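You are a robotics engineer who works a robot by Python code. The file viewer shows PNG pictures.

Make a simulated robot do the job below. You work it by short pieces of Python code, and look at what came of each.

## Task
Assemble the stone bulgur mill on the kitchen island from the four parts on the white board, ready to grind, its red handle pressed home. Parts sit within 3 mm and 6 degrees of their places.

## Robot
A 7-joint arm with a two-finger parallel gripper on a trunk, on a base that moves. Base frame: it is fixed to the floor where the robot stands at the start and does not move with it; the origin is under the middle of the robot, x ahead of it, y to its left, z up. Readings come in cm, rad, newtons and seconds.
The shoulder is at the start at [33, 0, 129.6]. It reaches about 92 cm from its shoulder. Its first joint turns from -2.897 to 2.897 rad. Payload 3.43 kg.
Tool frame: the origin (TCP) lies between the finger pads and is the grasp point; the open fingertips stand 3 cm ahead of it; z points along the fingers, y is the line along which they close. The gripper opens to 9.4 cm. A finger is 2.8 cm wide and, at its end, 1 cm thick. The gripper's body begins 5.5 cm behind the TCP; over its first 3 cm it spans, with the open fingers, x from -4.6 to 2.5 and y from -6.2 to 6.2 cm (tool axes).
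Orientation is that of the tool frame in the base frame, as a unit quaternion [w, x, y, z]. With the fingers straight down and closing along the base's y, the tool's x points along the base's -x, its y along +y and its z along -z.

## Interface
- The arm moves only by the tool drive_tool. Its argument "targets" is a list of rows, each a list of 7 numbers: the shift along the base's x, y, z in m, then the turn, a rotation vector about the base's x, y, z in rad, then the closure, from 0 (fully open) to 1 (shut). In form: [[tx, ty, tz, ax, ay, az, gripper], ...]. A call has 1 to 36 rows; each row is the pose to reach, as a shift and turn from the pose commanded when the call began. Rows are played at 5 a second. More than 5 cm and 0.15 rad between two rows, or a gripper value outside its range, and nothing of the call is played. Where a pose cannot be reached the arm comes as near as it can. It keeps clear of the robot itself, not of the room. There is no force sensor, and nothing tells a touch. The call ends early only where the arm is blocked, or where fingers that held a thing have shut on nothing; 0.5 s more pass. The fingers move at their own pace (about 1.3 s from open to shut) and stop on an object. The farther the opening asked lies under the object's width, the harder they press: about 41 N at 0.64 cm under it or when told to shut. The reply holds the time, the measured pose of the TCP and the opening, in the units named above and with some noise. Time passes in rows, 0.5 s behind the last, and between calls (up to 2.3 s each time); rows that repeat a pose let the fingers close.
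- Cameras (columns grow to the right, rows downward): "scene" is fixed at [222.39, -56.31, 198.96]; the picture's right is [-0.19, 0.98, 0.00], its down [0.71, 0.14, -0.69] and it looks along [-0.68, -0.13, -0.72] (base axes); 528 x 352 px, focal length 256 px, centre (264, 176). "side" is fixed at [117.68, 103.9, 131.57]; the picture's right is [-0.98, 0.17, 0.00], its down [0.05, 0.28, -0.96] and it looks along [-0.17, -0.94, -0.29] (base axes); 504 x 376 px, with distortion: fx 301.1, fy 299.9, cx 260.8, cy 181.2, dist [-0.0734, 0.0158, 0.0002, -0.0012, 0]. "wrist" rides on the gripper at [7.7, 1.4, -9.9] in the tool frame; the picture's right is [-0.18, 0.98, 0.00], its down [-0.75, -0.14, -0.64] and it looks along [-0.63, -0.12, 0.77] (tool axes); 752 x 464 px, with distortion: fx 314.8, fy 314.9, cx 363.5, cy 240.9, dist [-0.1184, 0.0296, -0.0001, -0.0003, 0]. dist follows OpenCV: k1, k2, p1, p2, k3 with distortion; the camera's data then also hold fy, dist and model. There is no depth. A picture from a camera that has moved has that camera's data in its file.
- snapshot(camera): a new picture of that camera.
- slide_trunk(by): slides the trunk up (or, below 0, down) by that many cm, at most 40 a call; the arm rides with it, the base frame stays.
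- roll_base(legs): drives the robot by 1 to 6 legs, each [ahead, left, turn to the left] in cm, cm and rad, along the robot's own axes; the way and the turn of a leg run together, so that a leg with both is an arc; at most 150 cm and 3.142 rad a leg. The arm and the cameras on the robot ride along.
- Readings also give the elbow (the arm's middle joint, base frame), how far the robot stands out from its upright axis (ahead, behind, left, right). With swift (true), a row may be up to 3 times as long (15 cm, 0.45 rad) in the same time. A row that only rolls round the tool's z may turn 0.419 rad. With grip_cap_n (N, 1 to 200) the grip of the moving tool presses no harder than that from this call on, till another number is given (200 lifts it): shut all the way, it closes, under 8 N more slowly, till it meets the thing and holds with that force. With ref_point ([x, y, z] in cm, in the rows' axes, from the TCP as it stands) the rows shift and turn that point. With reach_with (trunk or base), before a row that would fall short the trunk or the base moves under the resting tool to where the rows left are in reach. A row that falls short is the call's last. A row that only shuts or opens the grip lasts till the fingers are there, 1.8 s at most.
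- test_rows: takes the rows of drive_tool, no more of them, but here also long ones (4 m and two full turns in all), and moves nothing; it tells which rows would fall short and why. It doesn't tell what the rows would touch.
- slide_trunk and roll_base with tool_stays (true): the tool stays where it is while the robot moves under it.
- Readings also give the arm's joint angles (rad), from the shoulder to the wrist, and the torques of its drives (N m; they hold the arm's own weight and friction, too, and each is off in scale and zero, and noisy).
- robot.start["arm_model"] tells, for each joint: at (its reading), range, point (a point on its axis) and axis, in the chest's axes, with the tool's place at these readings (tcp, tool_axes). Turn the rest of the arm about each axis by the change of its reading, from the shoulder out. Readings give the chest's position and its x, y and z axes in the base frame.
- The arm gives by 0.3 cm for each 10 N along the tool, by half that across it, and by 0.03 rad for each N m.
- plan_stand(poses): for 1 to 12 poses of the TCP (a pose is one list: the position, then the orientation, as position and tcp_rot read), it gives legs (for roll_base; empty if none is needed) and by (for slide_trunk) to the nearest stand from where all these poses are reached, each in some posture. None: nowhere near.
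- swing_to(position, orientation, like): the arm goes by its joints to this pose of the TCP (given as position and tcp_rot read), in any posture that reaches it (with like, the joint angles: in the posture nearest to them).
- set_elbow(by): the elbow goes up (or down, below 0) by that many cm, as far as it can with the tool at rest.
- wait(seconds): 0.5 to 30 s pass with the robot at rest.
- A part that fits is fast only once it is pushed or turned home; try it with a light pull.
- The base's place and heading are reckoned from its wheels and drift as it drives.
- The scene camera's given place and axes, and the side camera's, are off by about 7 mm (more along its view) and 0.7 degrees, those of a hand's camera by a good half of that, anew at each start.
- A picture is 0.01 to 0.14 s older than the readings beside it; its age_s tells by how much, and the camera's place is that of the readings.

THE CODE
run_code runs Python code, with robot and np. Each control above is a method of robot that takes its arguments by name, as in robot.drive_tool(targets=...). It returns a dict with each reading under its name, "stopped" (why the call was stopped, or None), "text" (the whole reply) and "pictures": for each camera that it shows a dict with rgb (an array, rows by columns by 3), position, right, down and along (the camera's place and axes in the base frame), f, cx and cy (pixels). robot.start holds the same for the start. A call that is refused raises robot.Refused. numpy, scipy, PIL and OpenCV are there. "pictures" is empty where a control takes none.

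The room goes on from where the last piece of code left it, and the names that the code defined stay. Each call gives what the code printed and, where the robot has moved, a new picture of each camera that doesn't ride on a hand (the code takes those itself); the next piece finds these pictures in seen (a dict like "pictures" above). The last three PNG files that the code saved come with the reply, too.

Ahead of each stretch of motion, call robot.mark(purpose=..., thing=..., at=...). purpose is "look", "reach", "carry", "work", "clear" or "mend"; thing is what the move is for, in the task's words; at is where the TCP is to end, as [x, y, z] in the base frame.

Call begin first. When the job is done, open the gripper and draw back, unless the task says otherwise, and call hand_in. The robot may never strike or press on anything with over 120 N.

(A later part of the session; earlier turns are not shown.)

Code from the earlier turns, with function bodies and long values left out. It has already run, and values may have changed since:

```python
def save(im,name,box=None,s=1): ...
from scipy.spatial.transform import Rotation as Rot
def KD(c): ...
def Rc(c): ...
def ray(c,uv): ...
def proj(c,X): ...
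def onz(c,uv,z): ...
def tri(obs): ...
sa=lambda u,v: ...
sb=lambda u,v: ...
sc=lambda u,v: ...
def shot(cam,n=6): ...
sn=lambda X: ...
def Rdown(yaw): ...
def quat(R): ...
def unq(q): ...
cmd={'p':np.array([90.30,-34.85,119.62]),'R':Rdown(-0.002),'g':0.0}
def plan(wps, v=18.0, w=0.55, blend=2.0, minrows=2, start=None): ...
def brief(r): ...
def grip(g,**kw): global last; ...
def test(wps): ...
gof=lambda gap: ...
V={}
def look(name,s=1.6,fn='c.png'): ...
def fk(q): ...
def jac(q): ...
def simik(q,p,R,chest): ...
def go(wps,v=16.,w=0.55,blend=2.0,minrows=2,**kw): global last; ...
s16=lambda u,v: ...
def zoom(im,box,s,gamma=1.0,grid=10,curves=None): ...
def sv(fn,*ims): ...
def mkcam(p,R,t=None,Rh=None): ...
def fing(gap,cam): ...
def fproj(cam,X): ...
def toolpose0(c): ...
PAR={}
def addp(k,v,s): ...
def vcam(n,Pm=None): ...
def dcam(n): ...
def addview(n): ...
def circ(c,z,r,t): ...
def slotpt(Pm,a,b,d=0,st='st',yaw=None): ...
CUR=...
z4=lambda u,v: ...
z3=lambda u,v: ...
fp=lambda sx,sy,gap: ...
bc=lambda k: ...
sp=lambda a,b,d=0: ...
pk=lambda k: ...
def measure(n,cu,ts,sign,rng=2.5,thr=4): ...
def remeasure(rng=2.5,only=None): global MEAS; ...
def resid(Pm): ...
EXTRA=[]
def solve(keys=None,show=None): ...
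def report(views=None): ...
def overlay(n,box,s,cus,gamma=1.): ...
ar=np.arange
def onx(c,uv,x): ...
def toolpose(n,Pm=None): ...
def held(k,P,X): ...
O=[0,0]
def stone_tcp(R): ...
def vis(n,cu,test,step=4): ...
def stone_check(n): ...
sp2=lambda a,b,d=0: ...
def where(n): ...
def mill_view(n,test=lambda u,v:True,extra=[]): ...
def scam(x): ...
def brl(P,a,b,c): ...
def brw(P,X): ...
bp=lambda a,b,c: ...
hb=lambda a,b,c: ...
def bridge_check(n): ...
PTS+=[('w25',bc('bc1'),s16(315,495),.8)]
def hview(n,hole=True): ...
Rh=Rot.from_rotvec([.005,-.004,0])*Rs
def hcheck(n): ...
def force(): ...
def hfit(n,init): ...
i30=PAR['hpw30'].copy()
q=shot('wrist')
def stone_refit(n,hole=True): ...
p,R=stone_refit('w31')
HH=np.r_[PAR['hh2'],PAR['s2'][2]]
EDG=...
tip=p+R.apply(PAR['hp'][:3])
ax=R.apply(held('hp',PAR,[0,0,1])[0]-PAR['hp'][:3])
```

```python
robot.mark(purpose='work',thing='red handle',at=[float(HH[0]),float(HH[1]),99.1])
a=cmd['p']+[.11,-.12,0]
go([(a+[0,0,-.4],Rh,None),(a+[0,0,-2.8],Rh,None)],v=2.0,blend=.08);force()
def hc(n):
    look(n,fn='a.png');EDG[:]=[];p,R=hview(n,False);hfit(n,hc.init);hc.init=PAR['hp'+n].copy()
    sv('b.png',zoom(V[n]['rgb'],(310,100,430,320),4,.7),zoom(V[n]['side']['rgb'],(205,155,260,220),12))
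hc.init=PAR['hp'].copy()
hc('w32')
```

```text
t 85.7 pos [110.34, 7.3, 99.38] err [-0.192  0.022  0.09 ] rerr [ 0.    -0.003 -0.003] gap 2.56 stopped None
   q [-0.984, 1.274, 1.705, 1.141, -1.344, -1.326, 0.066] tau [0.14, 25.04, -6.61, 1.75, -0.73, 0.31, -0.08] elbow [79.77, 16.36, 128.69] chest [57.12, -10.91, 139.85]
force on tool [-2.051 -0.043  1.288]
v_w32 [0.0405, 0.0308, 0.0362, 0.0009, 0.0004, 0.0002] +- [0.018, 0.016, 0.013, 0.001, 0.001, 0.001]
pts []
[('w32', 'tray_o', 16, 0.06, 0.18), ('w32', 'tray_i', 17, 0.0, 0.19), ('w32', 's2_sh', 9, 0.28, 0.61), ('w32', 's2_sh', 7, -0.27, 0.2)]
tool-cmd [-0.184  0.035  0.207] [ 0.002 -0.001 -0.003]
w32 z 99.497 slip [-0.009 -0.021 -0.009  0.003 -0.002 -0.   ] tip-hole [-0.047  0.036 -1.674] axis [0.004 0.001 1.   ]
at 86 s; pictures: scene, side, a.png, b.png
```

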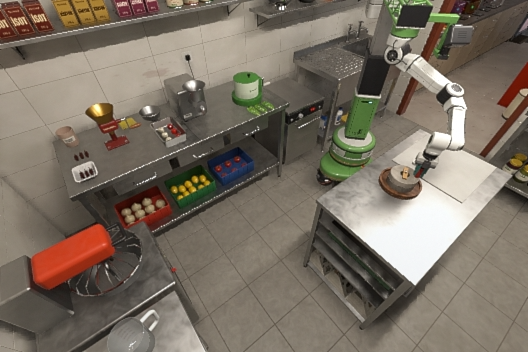

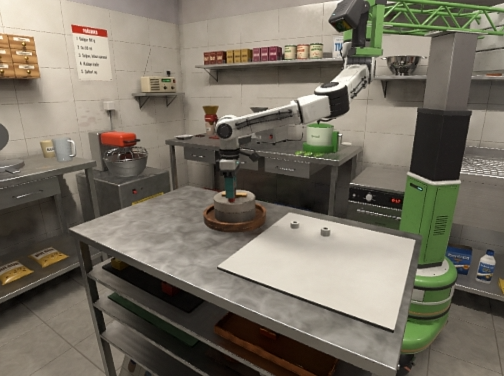

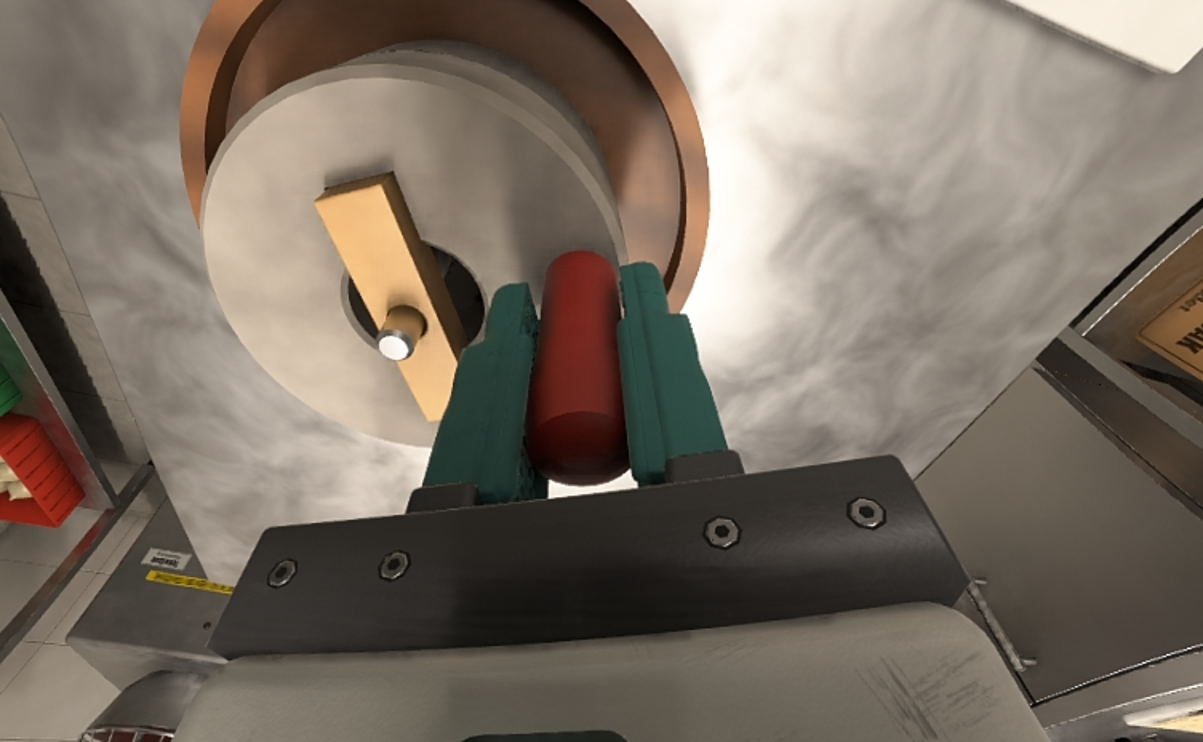

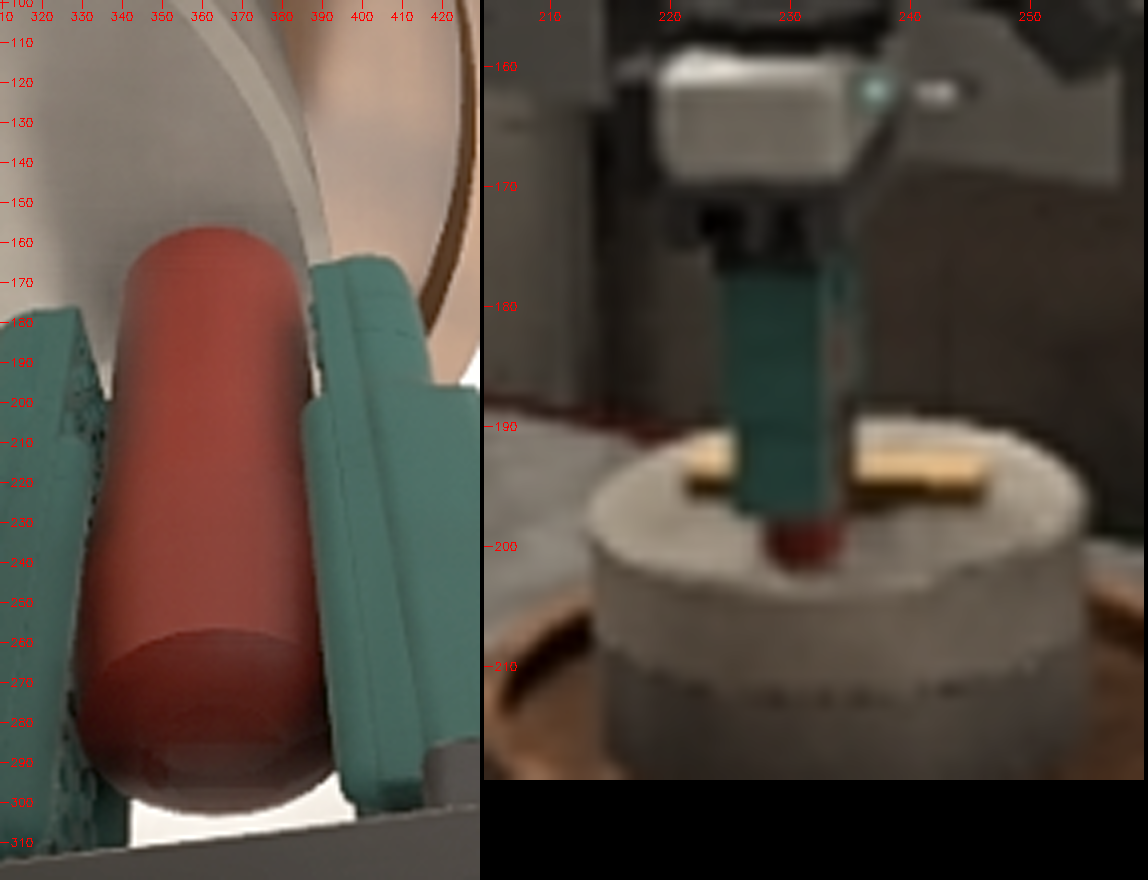

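```python
go([(cmd['p']+[-.02,-.02,-.38],Rh,None)],v=1.5);force();hc('w33')
```

```text
t 86.6 pos [110.5, 7.28, 99.15] err [-0.012  0.022  0.24 ] rerr [ 0.002 -0.001 -0.003] gap 2.56 stopped None
   q [-0.979, 1.271, 1.707, 1.136, -1.339, -1.323, 0.066] tau [-0.86, 23.39, -6.22, 1.77, -0.79, 0.61, -0.02] elbow [79.98, 16.37, 128.68] chest [57.1, -10.9, 139.86]
force on tool [ 0.963 -0.087  2.273]
v_w33 [-0.007, -0.0263, 0.0065, 0.0008, 0.0004, 0.0] +- [0.017, 0.016, 0.013, 0.001, 0.001, 0.001]
pts []
[('w33', 'tray_o', 16, 0.01, 0.15), ('w33', 'tray_i', 17, -0.02, 0.25), ('w33', 's2_sh', 8, 0.32, 0.51), ('w33', 's2_sh', 7, -0.25, 0.19)]
tool-cmd [-0.107 -0.013  0.24 ] [ 0.004  0.001 -0.003]
w33 z 99.15 slip [ 0.001 -0.006 -0.018  0.001 -0.002  0.   ] tip-hole [-0.009  0.004 -2.012] axis [ 0.006 -0.003  1.   ]
at 87 s; pictures: scene, side, a.png, b.png
```

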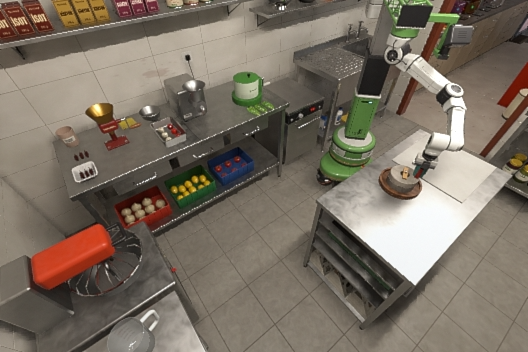

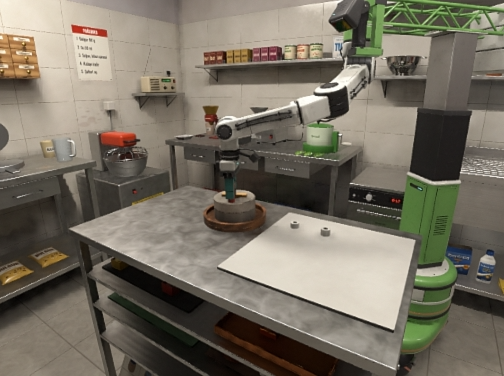

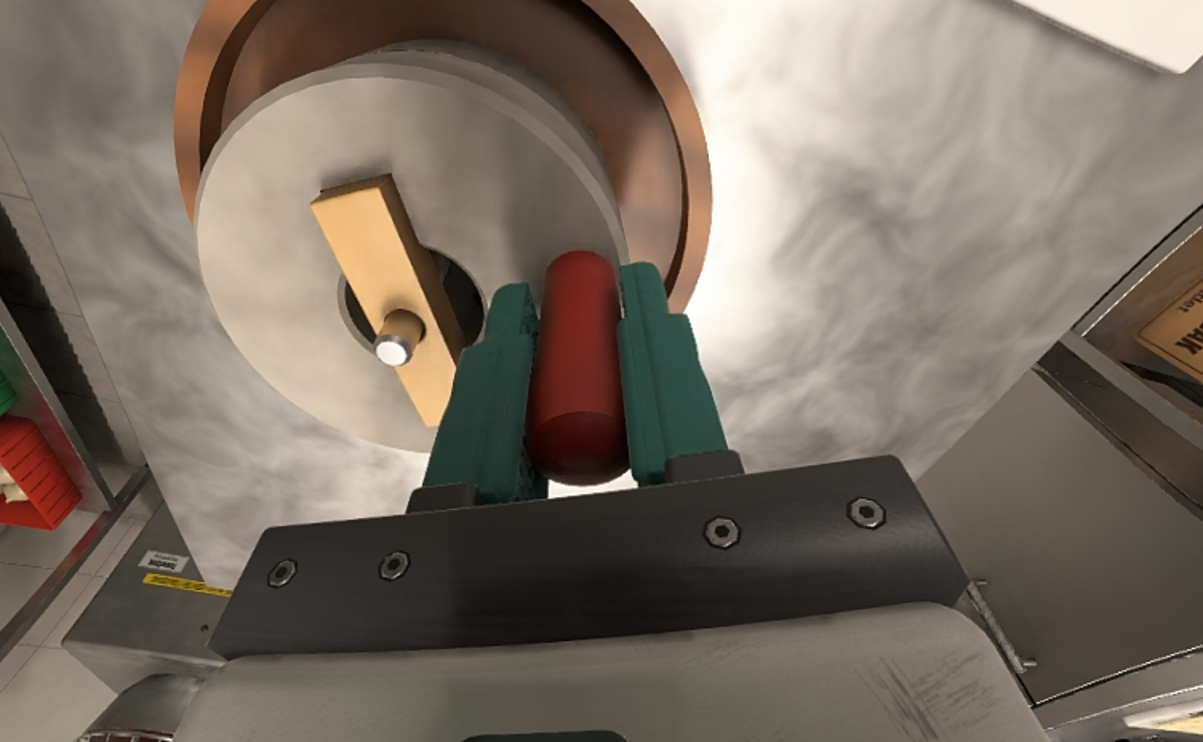

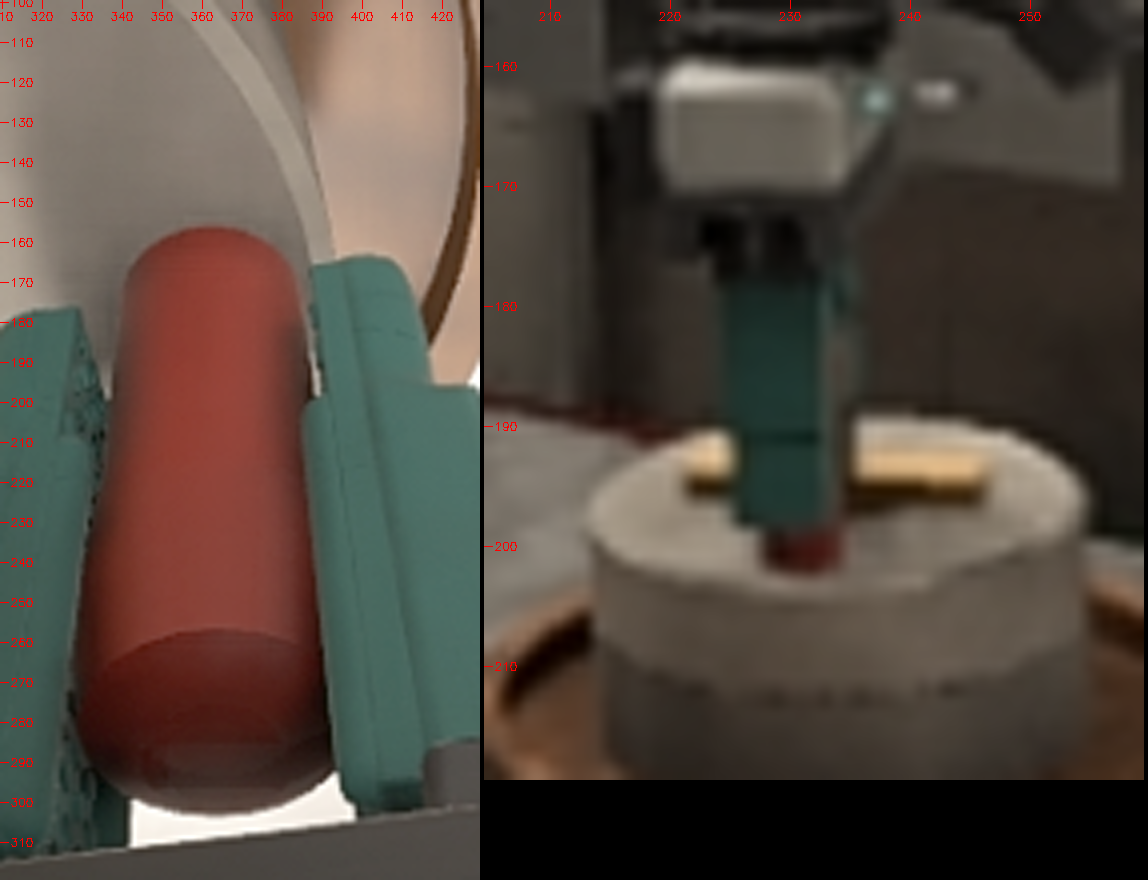

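```python
go([(cmd['p']+[0,0,-1.2],Rh,None)],v=1.5);force();hc('w34')
```

```text
t 88.1 pos [110.43, 7.4, 98.94] err [-0.082  0.142  1.23 ] rerr [-0.002 -0.006 -0.001] gap 2.56 stopped None
   q [-0.983, 1.264, 1.702, 1.133, -1.335, -1.319, 0.073] tau [2.07, 12.97, 0.34, 0.16, 0.95, 2.02, -0.08] elbow [79.53, 15.98, 128.3] chest [56.87, -10.85, 140.06]
force on tool [-7.807  2.022 28.908]
v_w34 [-0.0831, -0.0362, -0.0203, 0.0013, 0.0007, -0.0004] +- [0.016, 0.016, 0.012, 0.001, 0.001, 0.001]
pts []
[('w34', 'tray_o', 16, 0.06, 0.25), ('w34', 'tray_i', 17, -0.04, 0.19), ('w34', 's2_sh', 8, 0.27, 0.32), ('w34', 's2_sh', 8, -0.32, 0.23)]
tool-cmd [-0.18   0.041  1.327] [-0.001 -0.005 -0.003]
w34 z 99.037 slip [-0.009 -0.014 -0.014  0.002 -0.003  0.   ] tip-hole [-0.038  0.014 -2.129] axis [0.    0.003 1.   ]
at 88 s; pictures: scene, side, a.png, b.png
```

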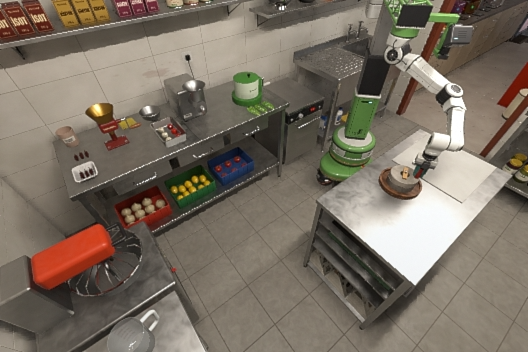

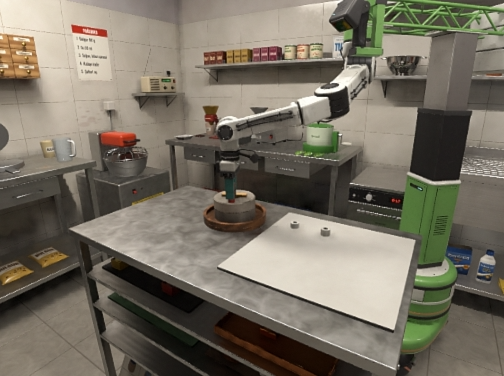

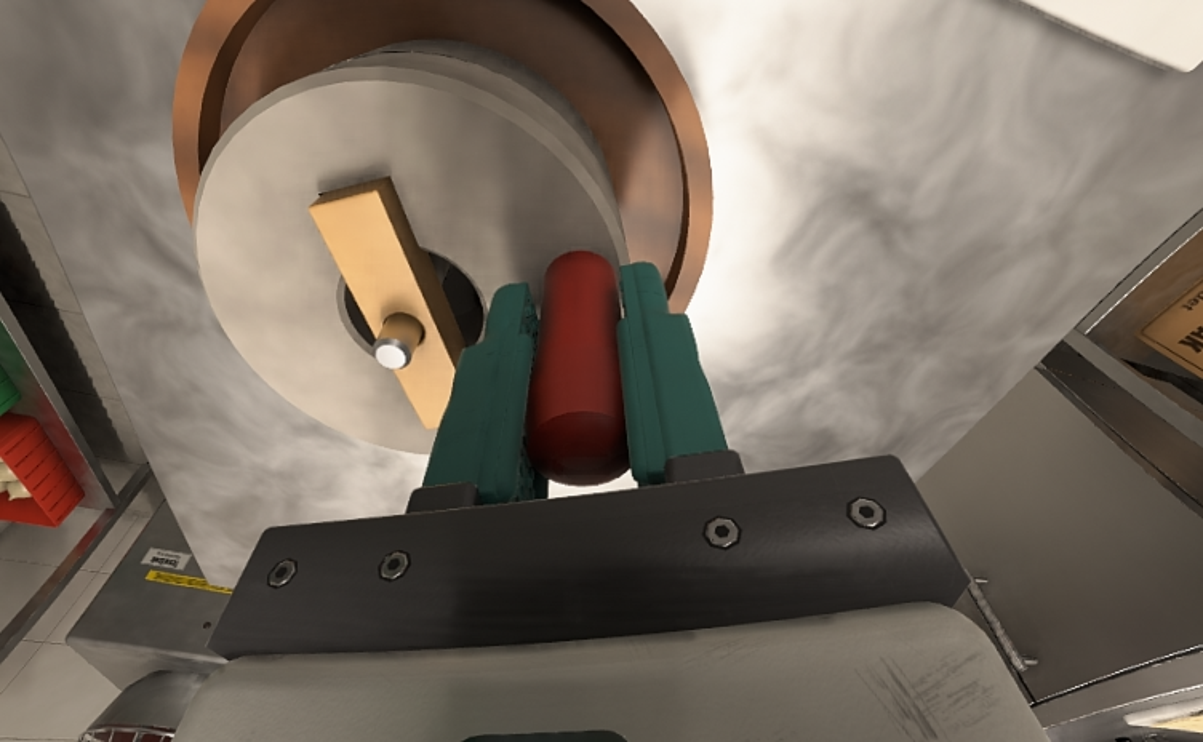

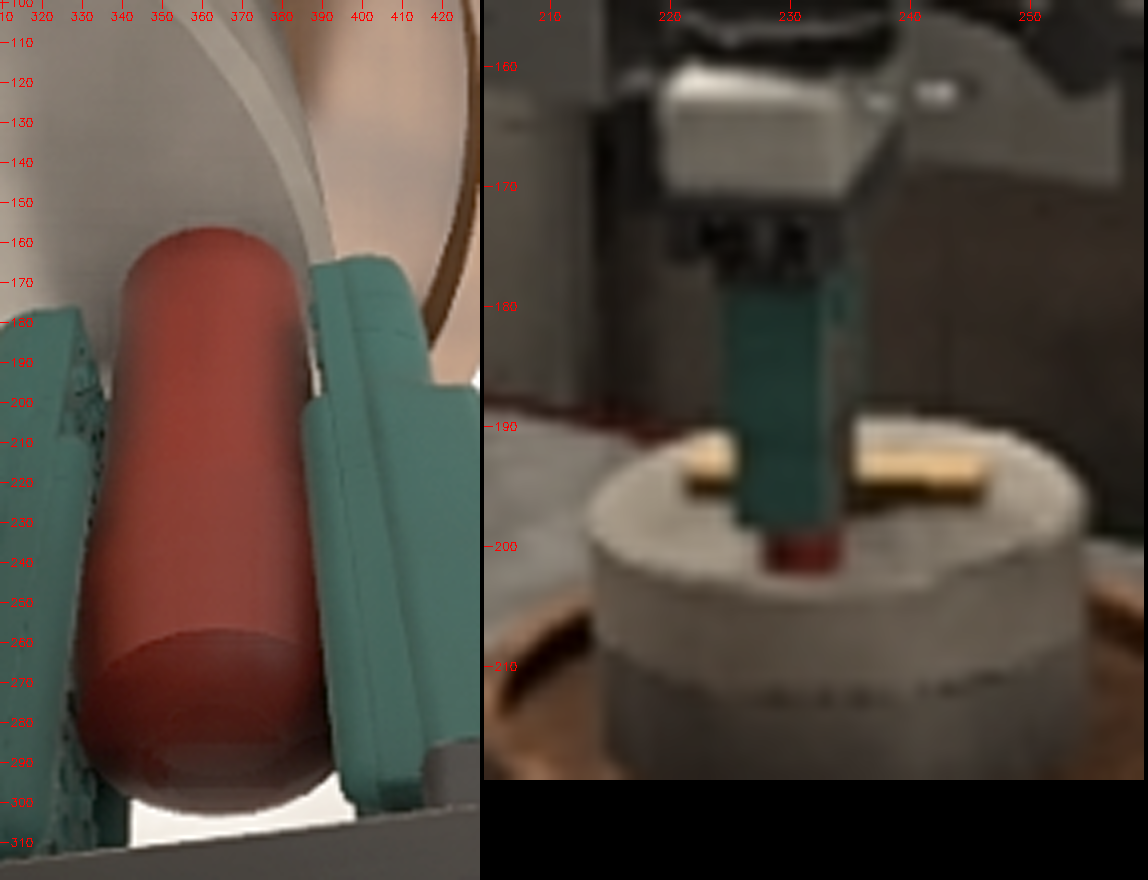

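```python
go([(np.r_[cmd['p'][:2]+[-.03,0],98.92],Rh,None)],v=1.0);force();hc('w35')
```

```text
t 90.0 pos [110.43, 7.4, 98.93] err [-0.052  0.142  0.01 ] rerr [-0.    -0.005 -0.003] gap 2.56 stopped None
   q [-0.988, 1.264, 1.698, 1.141, -1.332, -1.323, 0.066] tau [0.83, 23.45, -6.31, 2.97, -1.36, -0.16, 0.01] elbow [79.36, 16.32, 128.32] chest [57.17, -10.79, 139.76]
force on tool [1.525 2.758 0.502]
v_w35 [-0.0506, -0.0522, -0.0147, 0.0014, -0.0003, -0.0002] +- [0.016, 0.016, 0.012, 0.001, 0.001, 0.001]
pts []
[('w35', 'tray_o', 16, 0.03, 0.22), ('w35', 'tray_i', 17, -0.06, 0.22), ('w35', 's2_sh', 8, 0.38, 0.38), ('w35', 's2_sh', 8, -0.28, 0.18)]
tool-cmd [-0.131  0.021  0.114] [ 0.001 -0.005 -0.003]
w35 z 99.034 slip [-0.003 -0.014 -0.026  0.002 -0.003  0.   ] tip-hole [-0.021  0.007 -2.121] axis [-0.     0.001  1.   ]
at 90 s; pictures: scene, side, a.png, b.png
```

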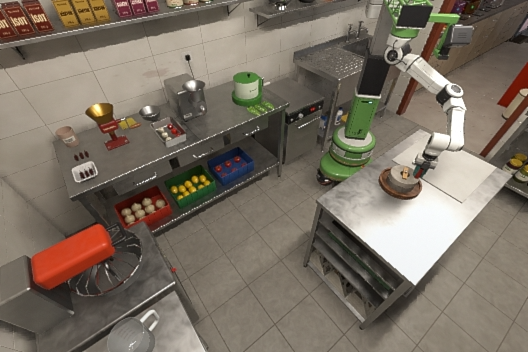

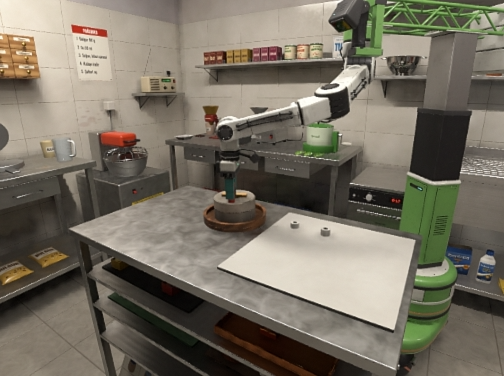

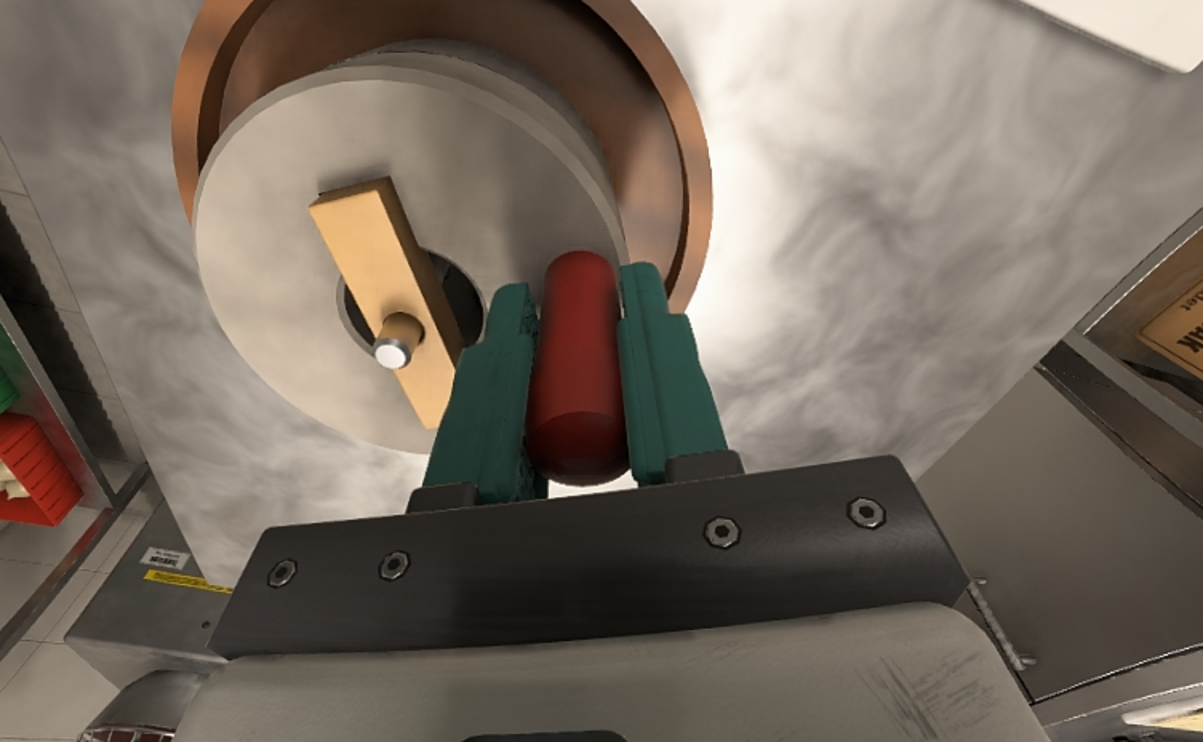

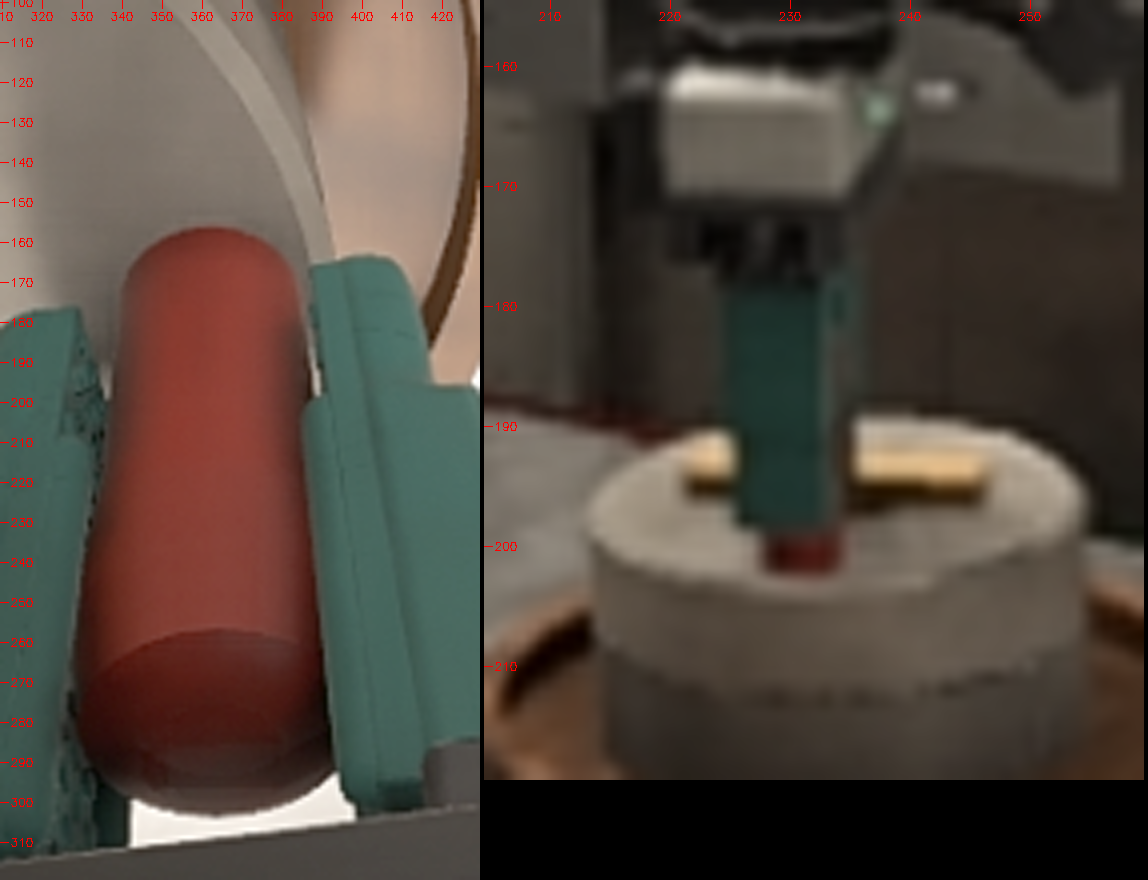

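```python
go([(cmd['p']+[0,0,.2],Rh,None)],v=.5,minrows=3);force();hc('w36')
```

```text
t 91.1 pos [110.45, 7.39, 98.93] err [-0.032  0.132 -0.19 ] rerr [ 0.    -0.003 -0.005] gap 2.56 stopped None
   q [-0.984, 1.264, 1.698, 1.14, -1.332, -1.325, 0.068] tau [1.44, 25.8, -7.75, 3.55, -1.52, -0.13, -0.08] elbow [79.86, 16.27, 128.11] chest [57.16, -10.79, 139.77]
force on tool [ 0.941  3.334 -4.347]
v_w36 [-0.0561, -0.0488, -0.0118, 0.0017, -0.0008, -0.0002] +- [0.016, 0.016, 0.012, 0.001, 0.001, 0.001]
pts []
[('w36', 'tray_o', 16, 0.04, 0.23), ('w36', 'tray_i', 17, -0.09, 0.24), ('w36', 's2_sh', 8, 0.37, 0.32), ('w36', 's2_sh', 8, -0.27, 0.2)]
tool-cmd [-0.118  0.012 -0.086] [ 0.002 -0.004 -0.004]
w36 z 99.034 slip [-0.01  -0.017 -0.028  0.003 -0.004  0.   ] tip-hole [-0.013 -0.002 -2.119] axis [0.    0.001 1.   ]
at 91 s; pictures: scene, side, a.png, b.png
```

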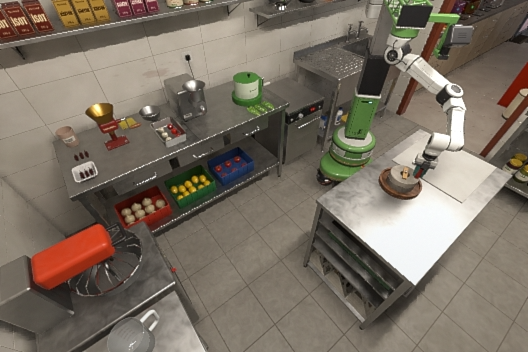

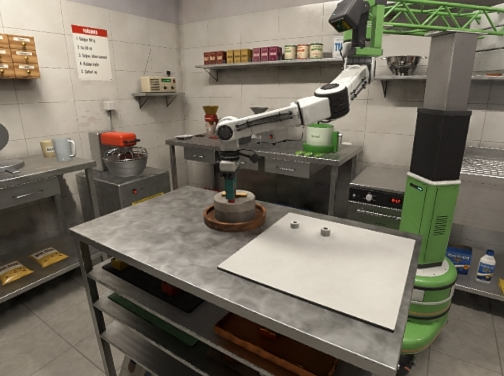

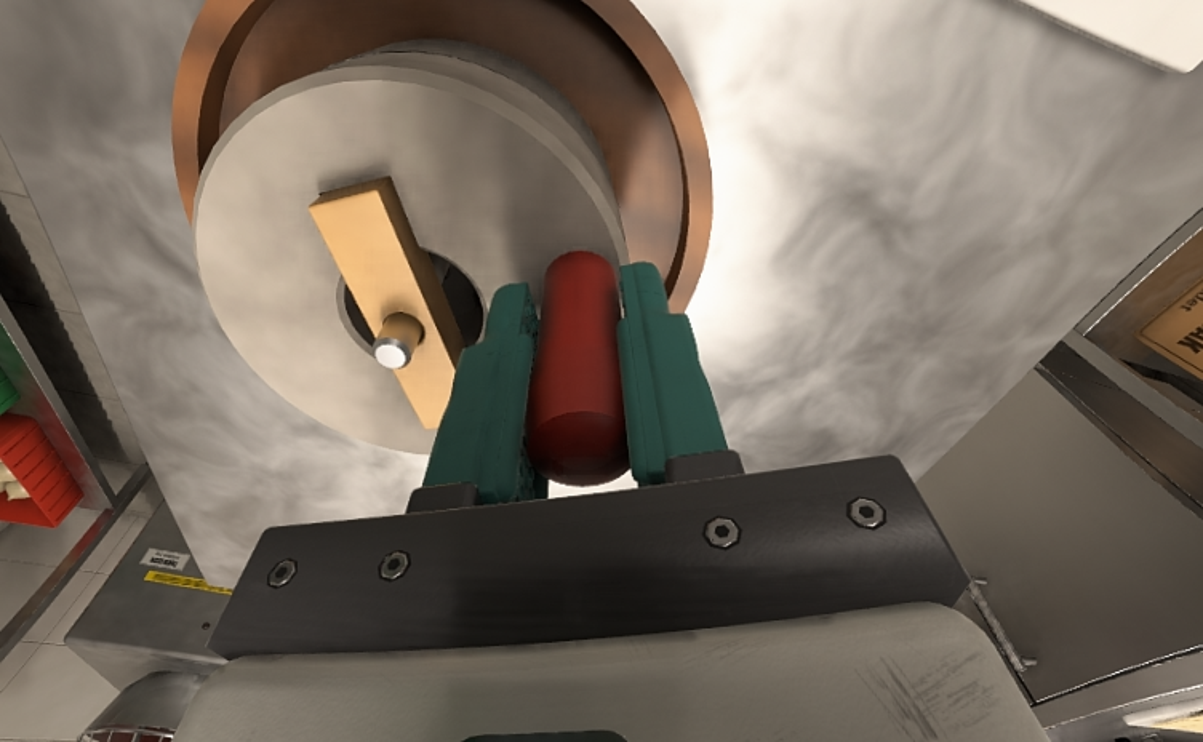

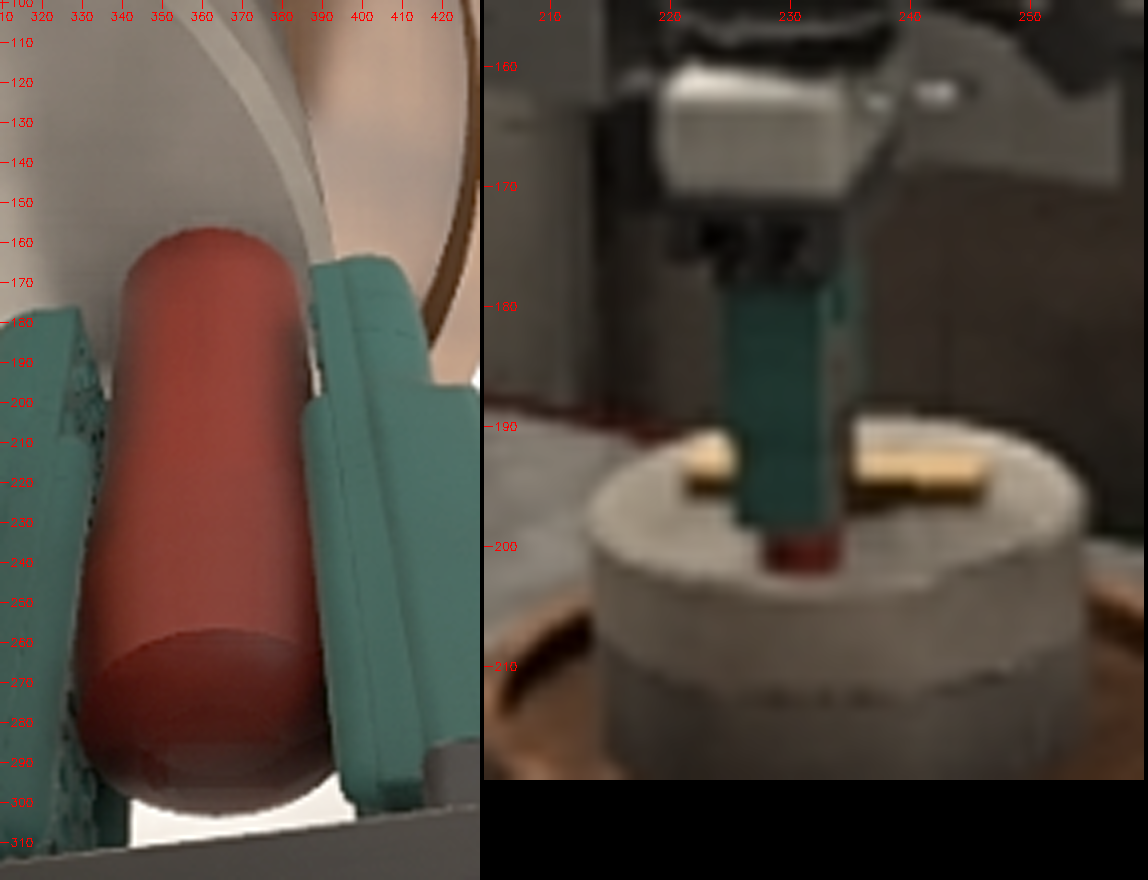

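```python
go([(cmd['p']+[.03,.10,.01],Rh,None)],v=.4,minrows=3);force();hc('w37')
```

```text
t 92.0 pos [110.47, 7.39, 98.93] err [-0.042  0.032 -0.2  ] rerr [ 0.002 -0.005 -0.003] gap 2.56 stopped None
   q [-0.984, 1.264, 1.698, 1.138, -1.332, -1.325, 0.072] tau [0.39, 27.23, -9.43, 2.66, -1.59, 0.0, 0.06] elbow [79.86, 16.27, 128.11] chest [57.17, -10.79, 139.77]
force on tool [-2.178  1.006 -5.282]
v_w37 [-0.1063, -0.0707, 0.0457, 0.0009, 0.0003, -0.0004] +- [0.017, 0.016, 0.012, 0.001, 0.001, 0.001]
pts []
[('w37', 'tray_o', 16, 0.06, 0.24), ('w37', 'tray_i', 17, -0.05, 0.22), ('w37', 's2_sh', 8, 0.39, 0.33), ('w37', 's2_sh', 8, -0.29, 0.19)]
tool-cmd [-0.166 -0.085 -0.097] [ 0.002 -0.005 -0.004]
w37 z 99.033 slip [-0.015 -0.015 -0.026  0.002 -0.004  0.   ] tip-hole [-0.019  0.001 -2.121] axis [-0.001  0.001  1.   ]
at 92 s; pictures: scene, side, a.png, b.png
```

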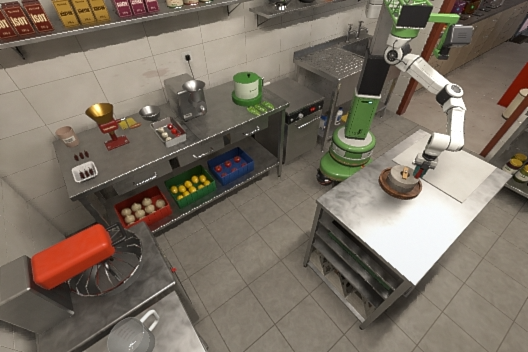

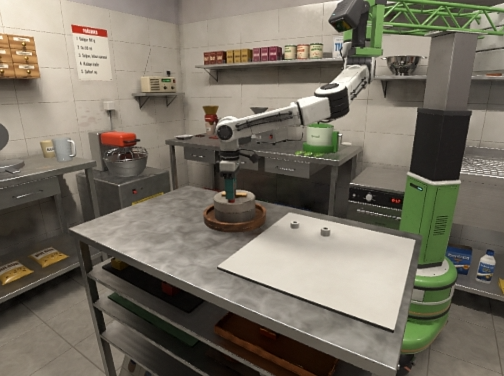

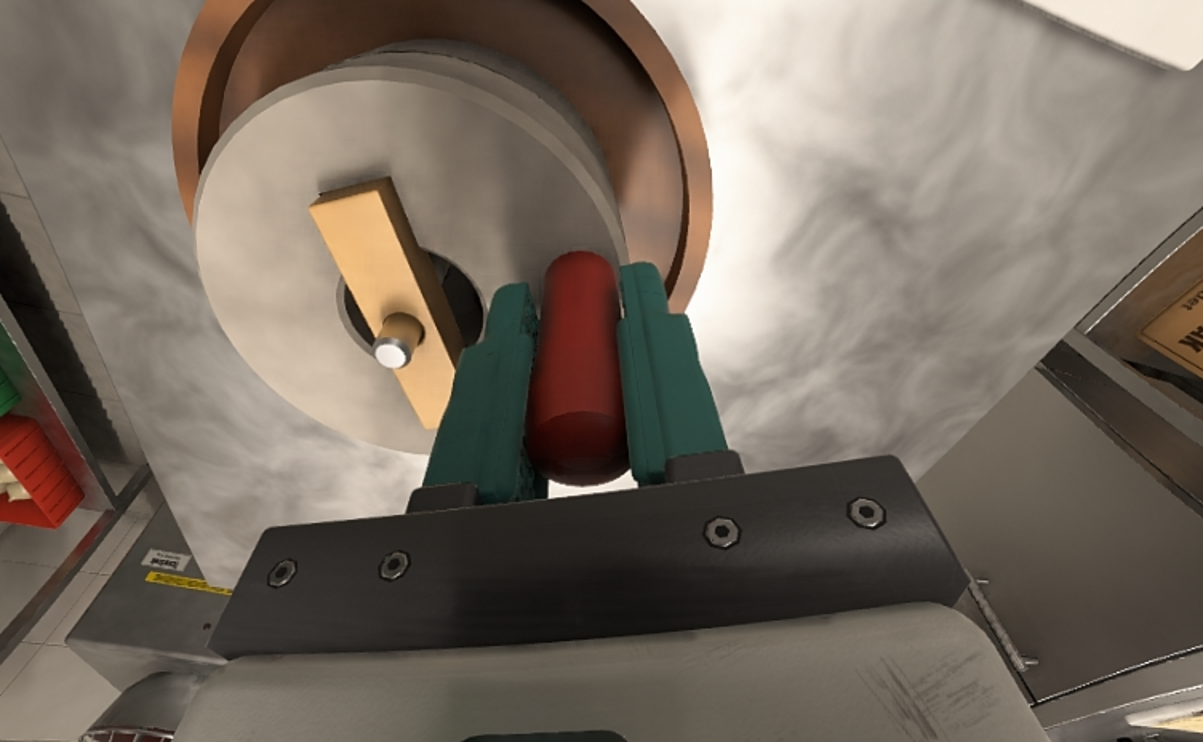

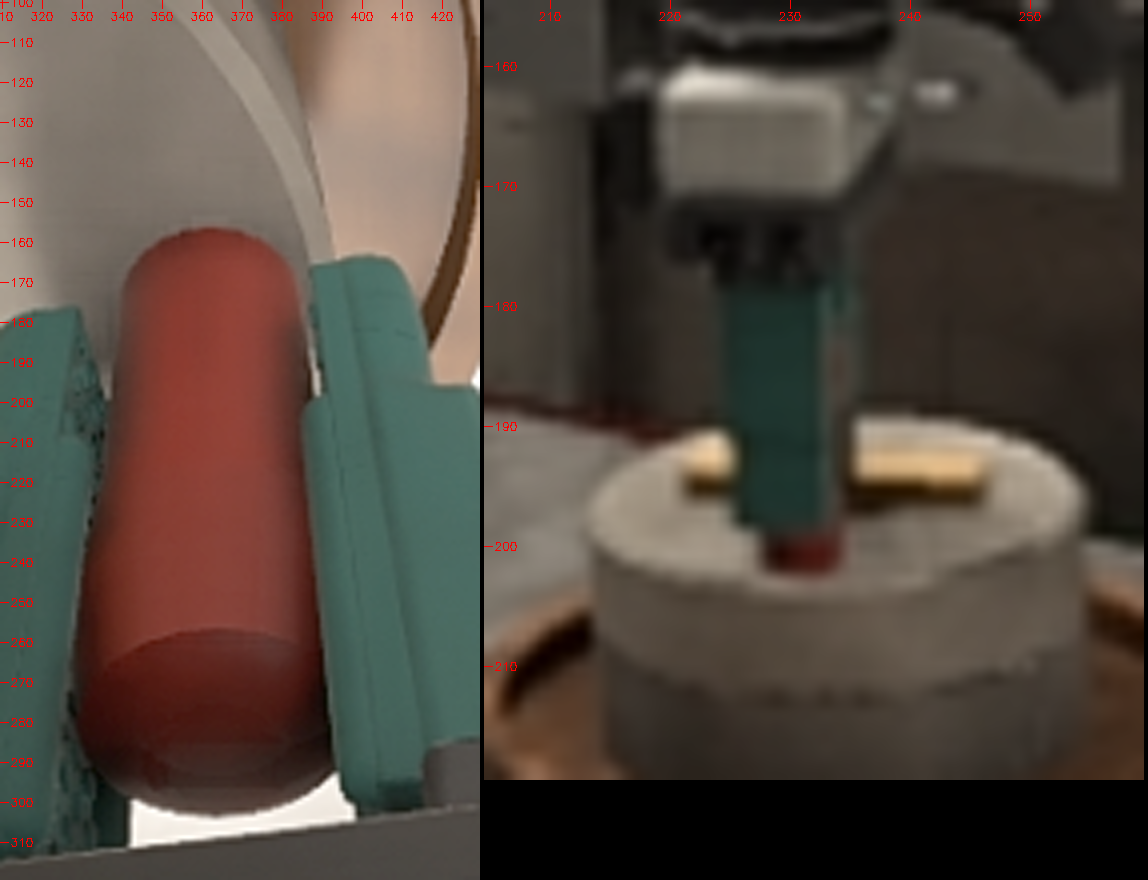

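```python
end=np.array([95.,-13,108.5])
robot.mark(purpose='clear',thing='red handle',at=end.tolist())
g=gof(5.6)
r=robot.drive_tool(targets=[[0,0,-.0025,0,0,0,g],[0,0,-.003,0,0,0,g],[0,0,-.003,0,0,0,g]]);cmd['p']=cmd['p']+[0,0,-.3];cmd['g']=g;last=r;brief(r)
assert r['finger_gap']>4.5
look('w38',fn='a.png')
a=cmd['p'].copy()
go([(np.r_[a[:2],108],Rh,None),(end,Rh,0.0)],v=13,blend=.9)
look('w39',fn='b.png')
C3=shot('scene',8)
sv('c.png',zoom(V['w39']['side']['rgb'],(195,165,275,240),9),zoom(C3['rgb'],(370,140,450,215),9))
```

```text
t 92.9 pos [110.36, 7.31, 99.0] err [-0.152 -0.048  0.17 ] rerr [ 0.002 -0.005 -0.003] gap 5.63 stopped None
   q [-0.986, 1.262, 1.696, 1.136, -1.33, -1.326, 0.073] tau [0.52, 24.51, -6.84, 2.21, -0.92, -0.02, 0.01] elbow [79.86, 16.27, 128.11] chest [57.15, -10.81, 139.78]
t 96.5 pos [94.79, -13.04, 108.64] err [-0.21 -0.04  0.14] rerr [-0.001  0.001 -0.001] gap 9.39 stopped None
   q [-0.967, 1.363, 1.719, 1.988, -1.318, -1.522, -0.771] tau [0.36, 18.15, -7.1, 2.94, -0.86, -0.04, -0.06] elbow [80.48, 16.93, 131.47] chest [57.15, -10.81, 139.78]
at 97 s; pictures: scene, side, a.png, b.png, c.png
```

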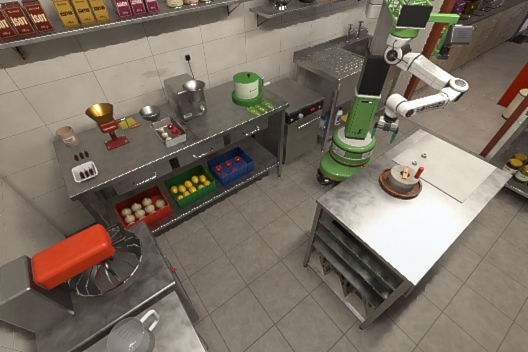

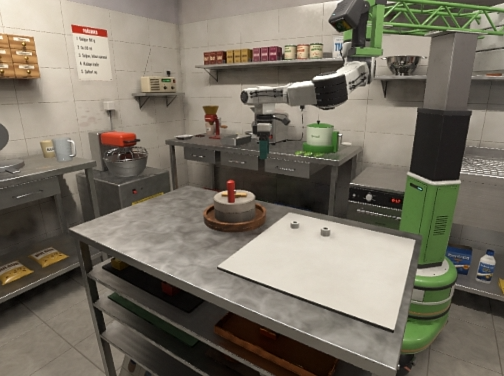

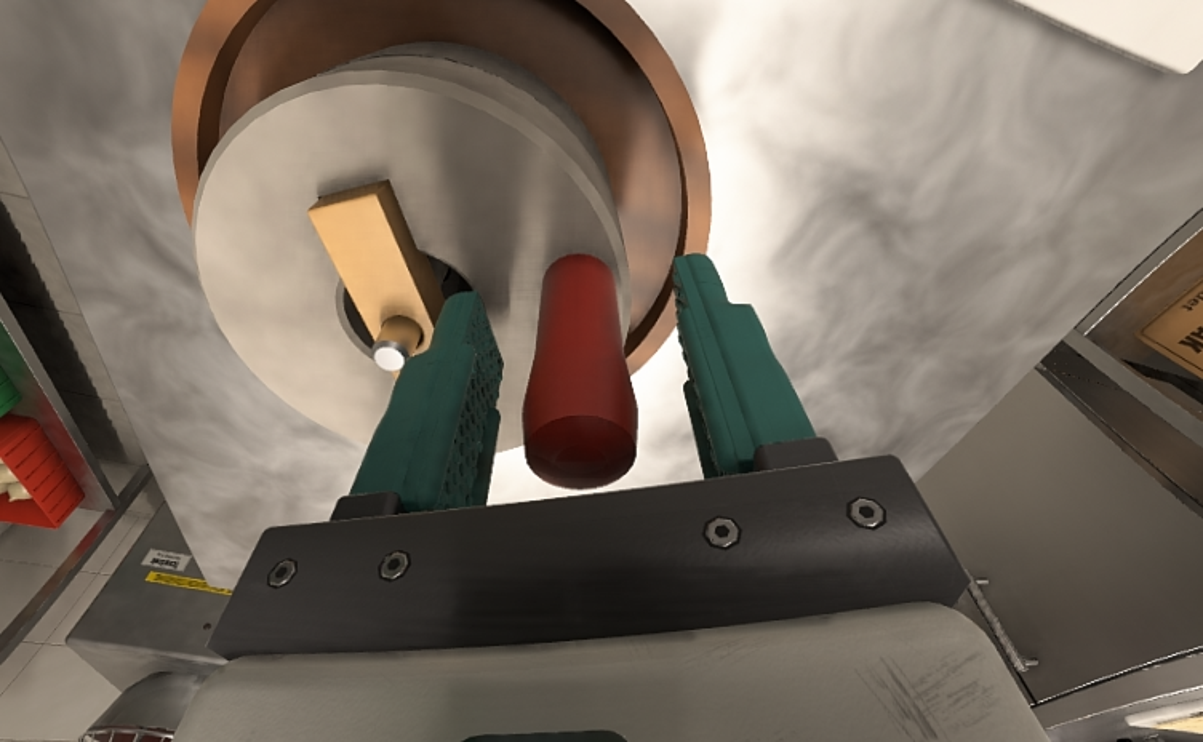

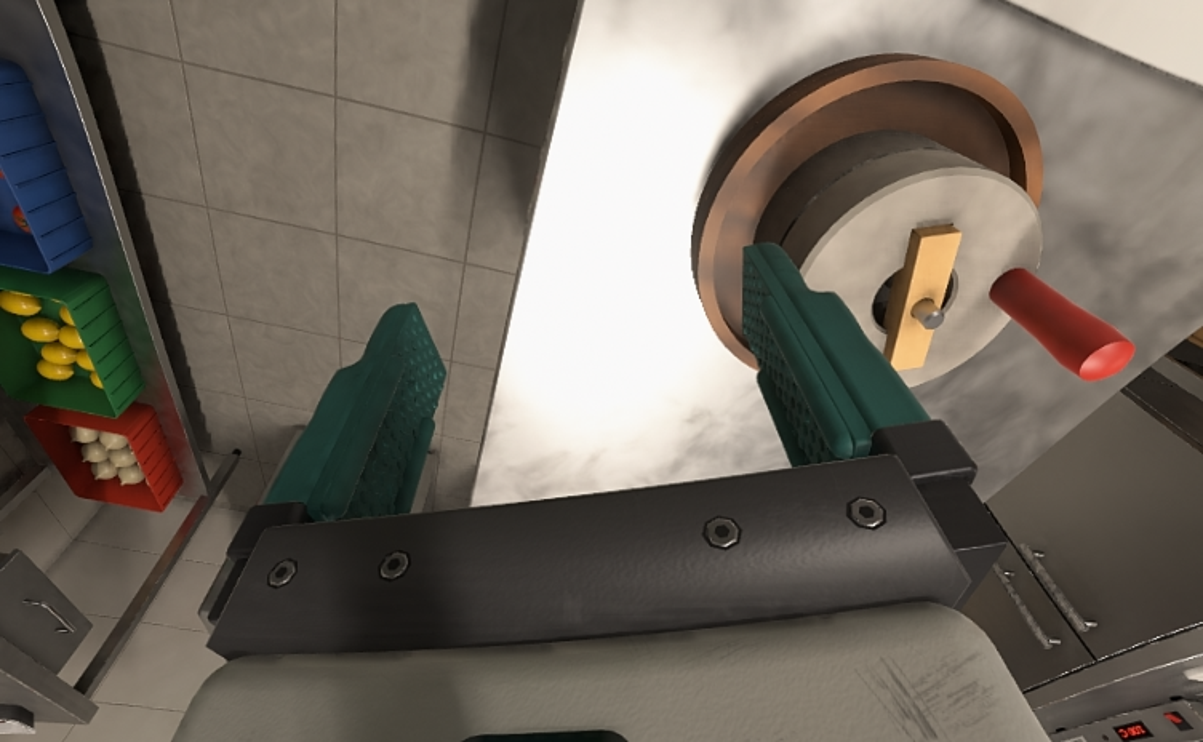

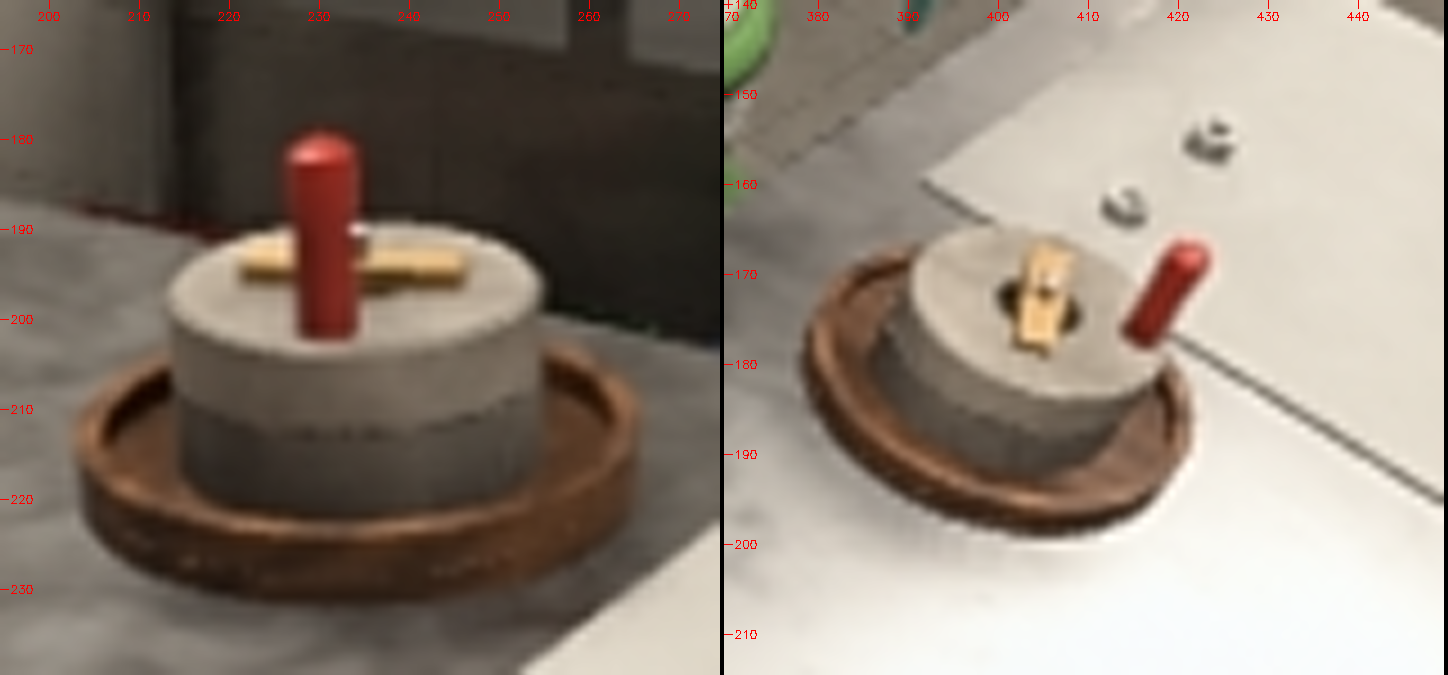

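```python
n='w39';addview(n)
EDG[:]=[(n,'tray_o',ar(140,250,6),-1),(n,'tray_o',ar(85,110,5),0),(n,'tray_i',ar(85,140,5),1),(n,'s2_sh',ar(140,235,6),-1),(n,'s2_sh',ar(0,45,6),0),(n,'s2_sh',ar(90,120,6),0)]
for it in range(3): remeasure(3 if it<2 else 1.5);solve(['v_'+n,'s2'])
report([n]);print('stone off',PAR['s2'][:3]-PAR['mill'])
cam=vcam(n);zs=PAR['s2'][2];Z=Rot.from_euler('z',-.277)
brc=np.r_[PAR['mill'][:2],zs-.8]+Z.apply([brl(PAR,a,b,1) for a,b in[(1,1),(1,-1),(-1,-1),(-1,1),(1,1)]])
T=ar(0,361,8);cy=(0,255,255)
cv=[(fproj(cam,X),cy,1) for X in[brc,circ(PAR['mill'],96.65,.45,T),circ(HH,zs,1.19,T),circ(HH,zs+7.2,1.18,T),circ(PAR['mill'],zs-.28,7.5,T)]]
sv('a.png',zoom(V[n]['rgb'],(470,70,725,255),5,.8,0,cv))
```

```text
pts []
[('w39', 'tray_o', 16, -0.05, 0.12), ('w39', 'tray_o', 4, 0.06, 0.18), ('w39', 'tray_i', 10, -0.04, 0.23), ('w39', 's2_sh', 16, -0.05, 0.11), ('w39', 's2_sh', 8, -0.16, 0.15), ('w39', 's2_sh', 5, 0.12, 0.19)]
stone off [0.089 0.059 3.585]
at 97 s; pictures: a.png
```

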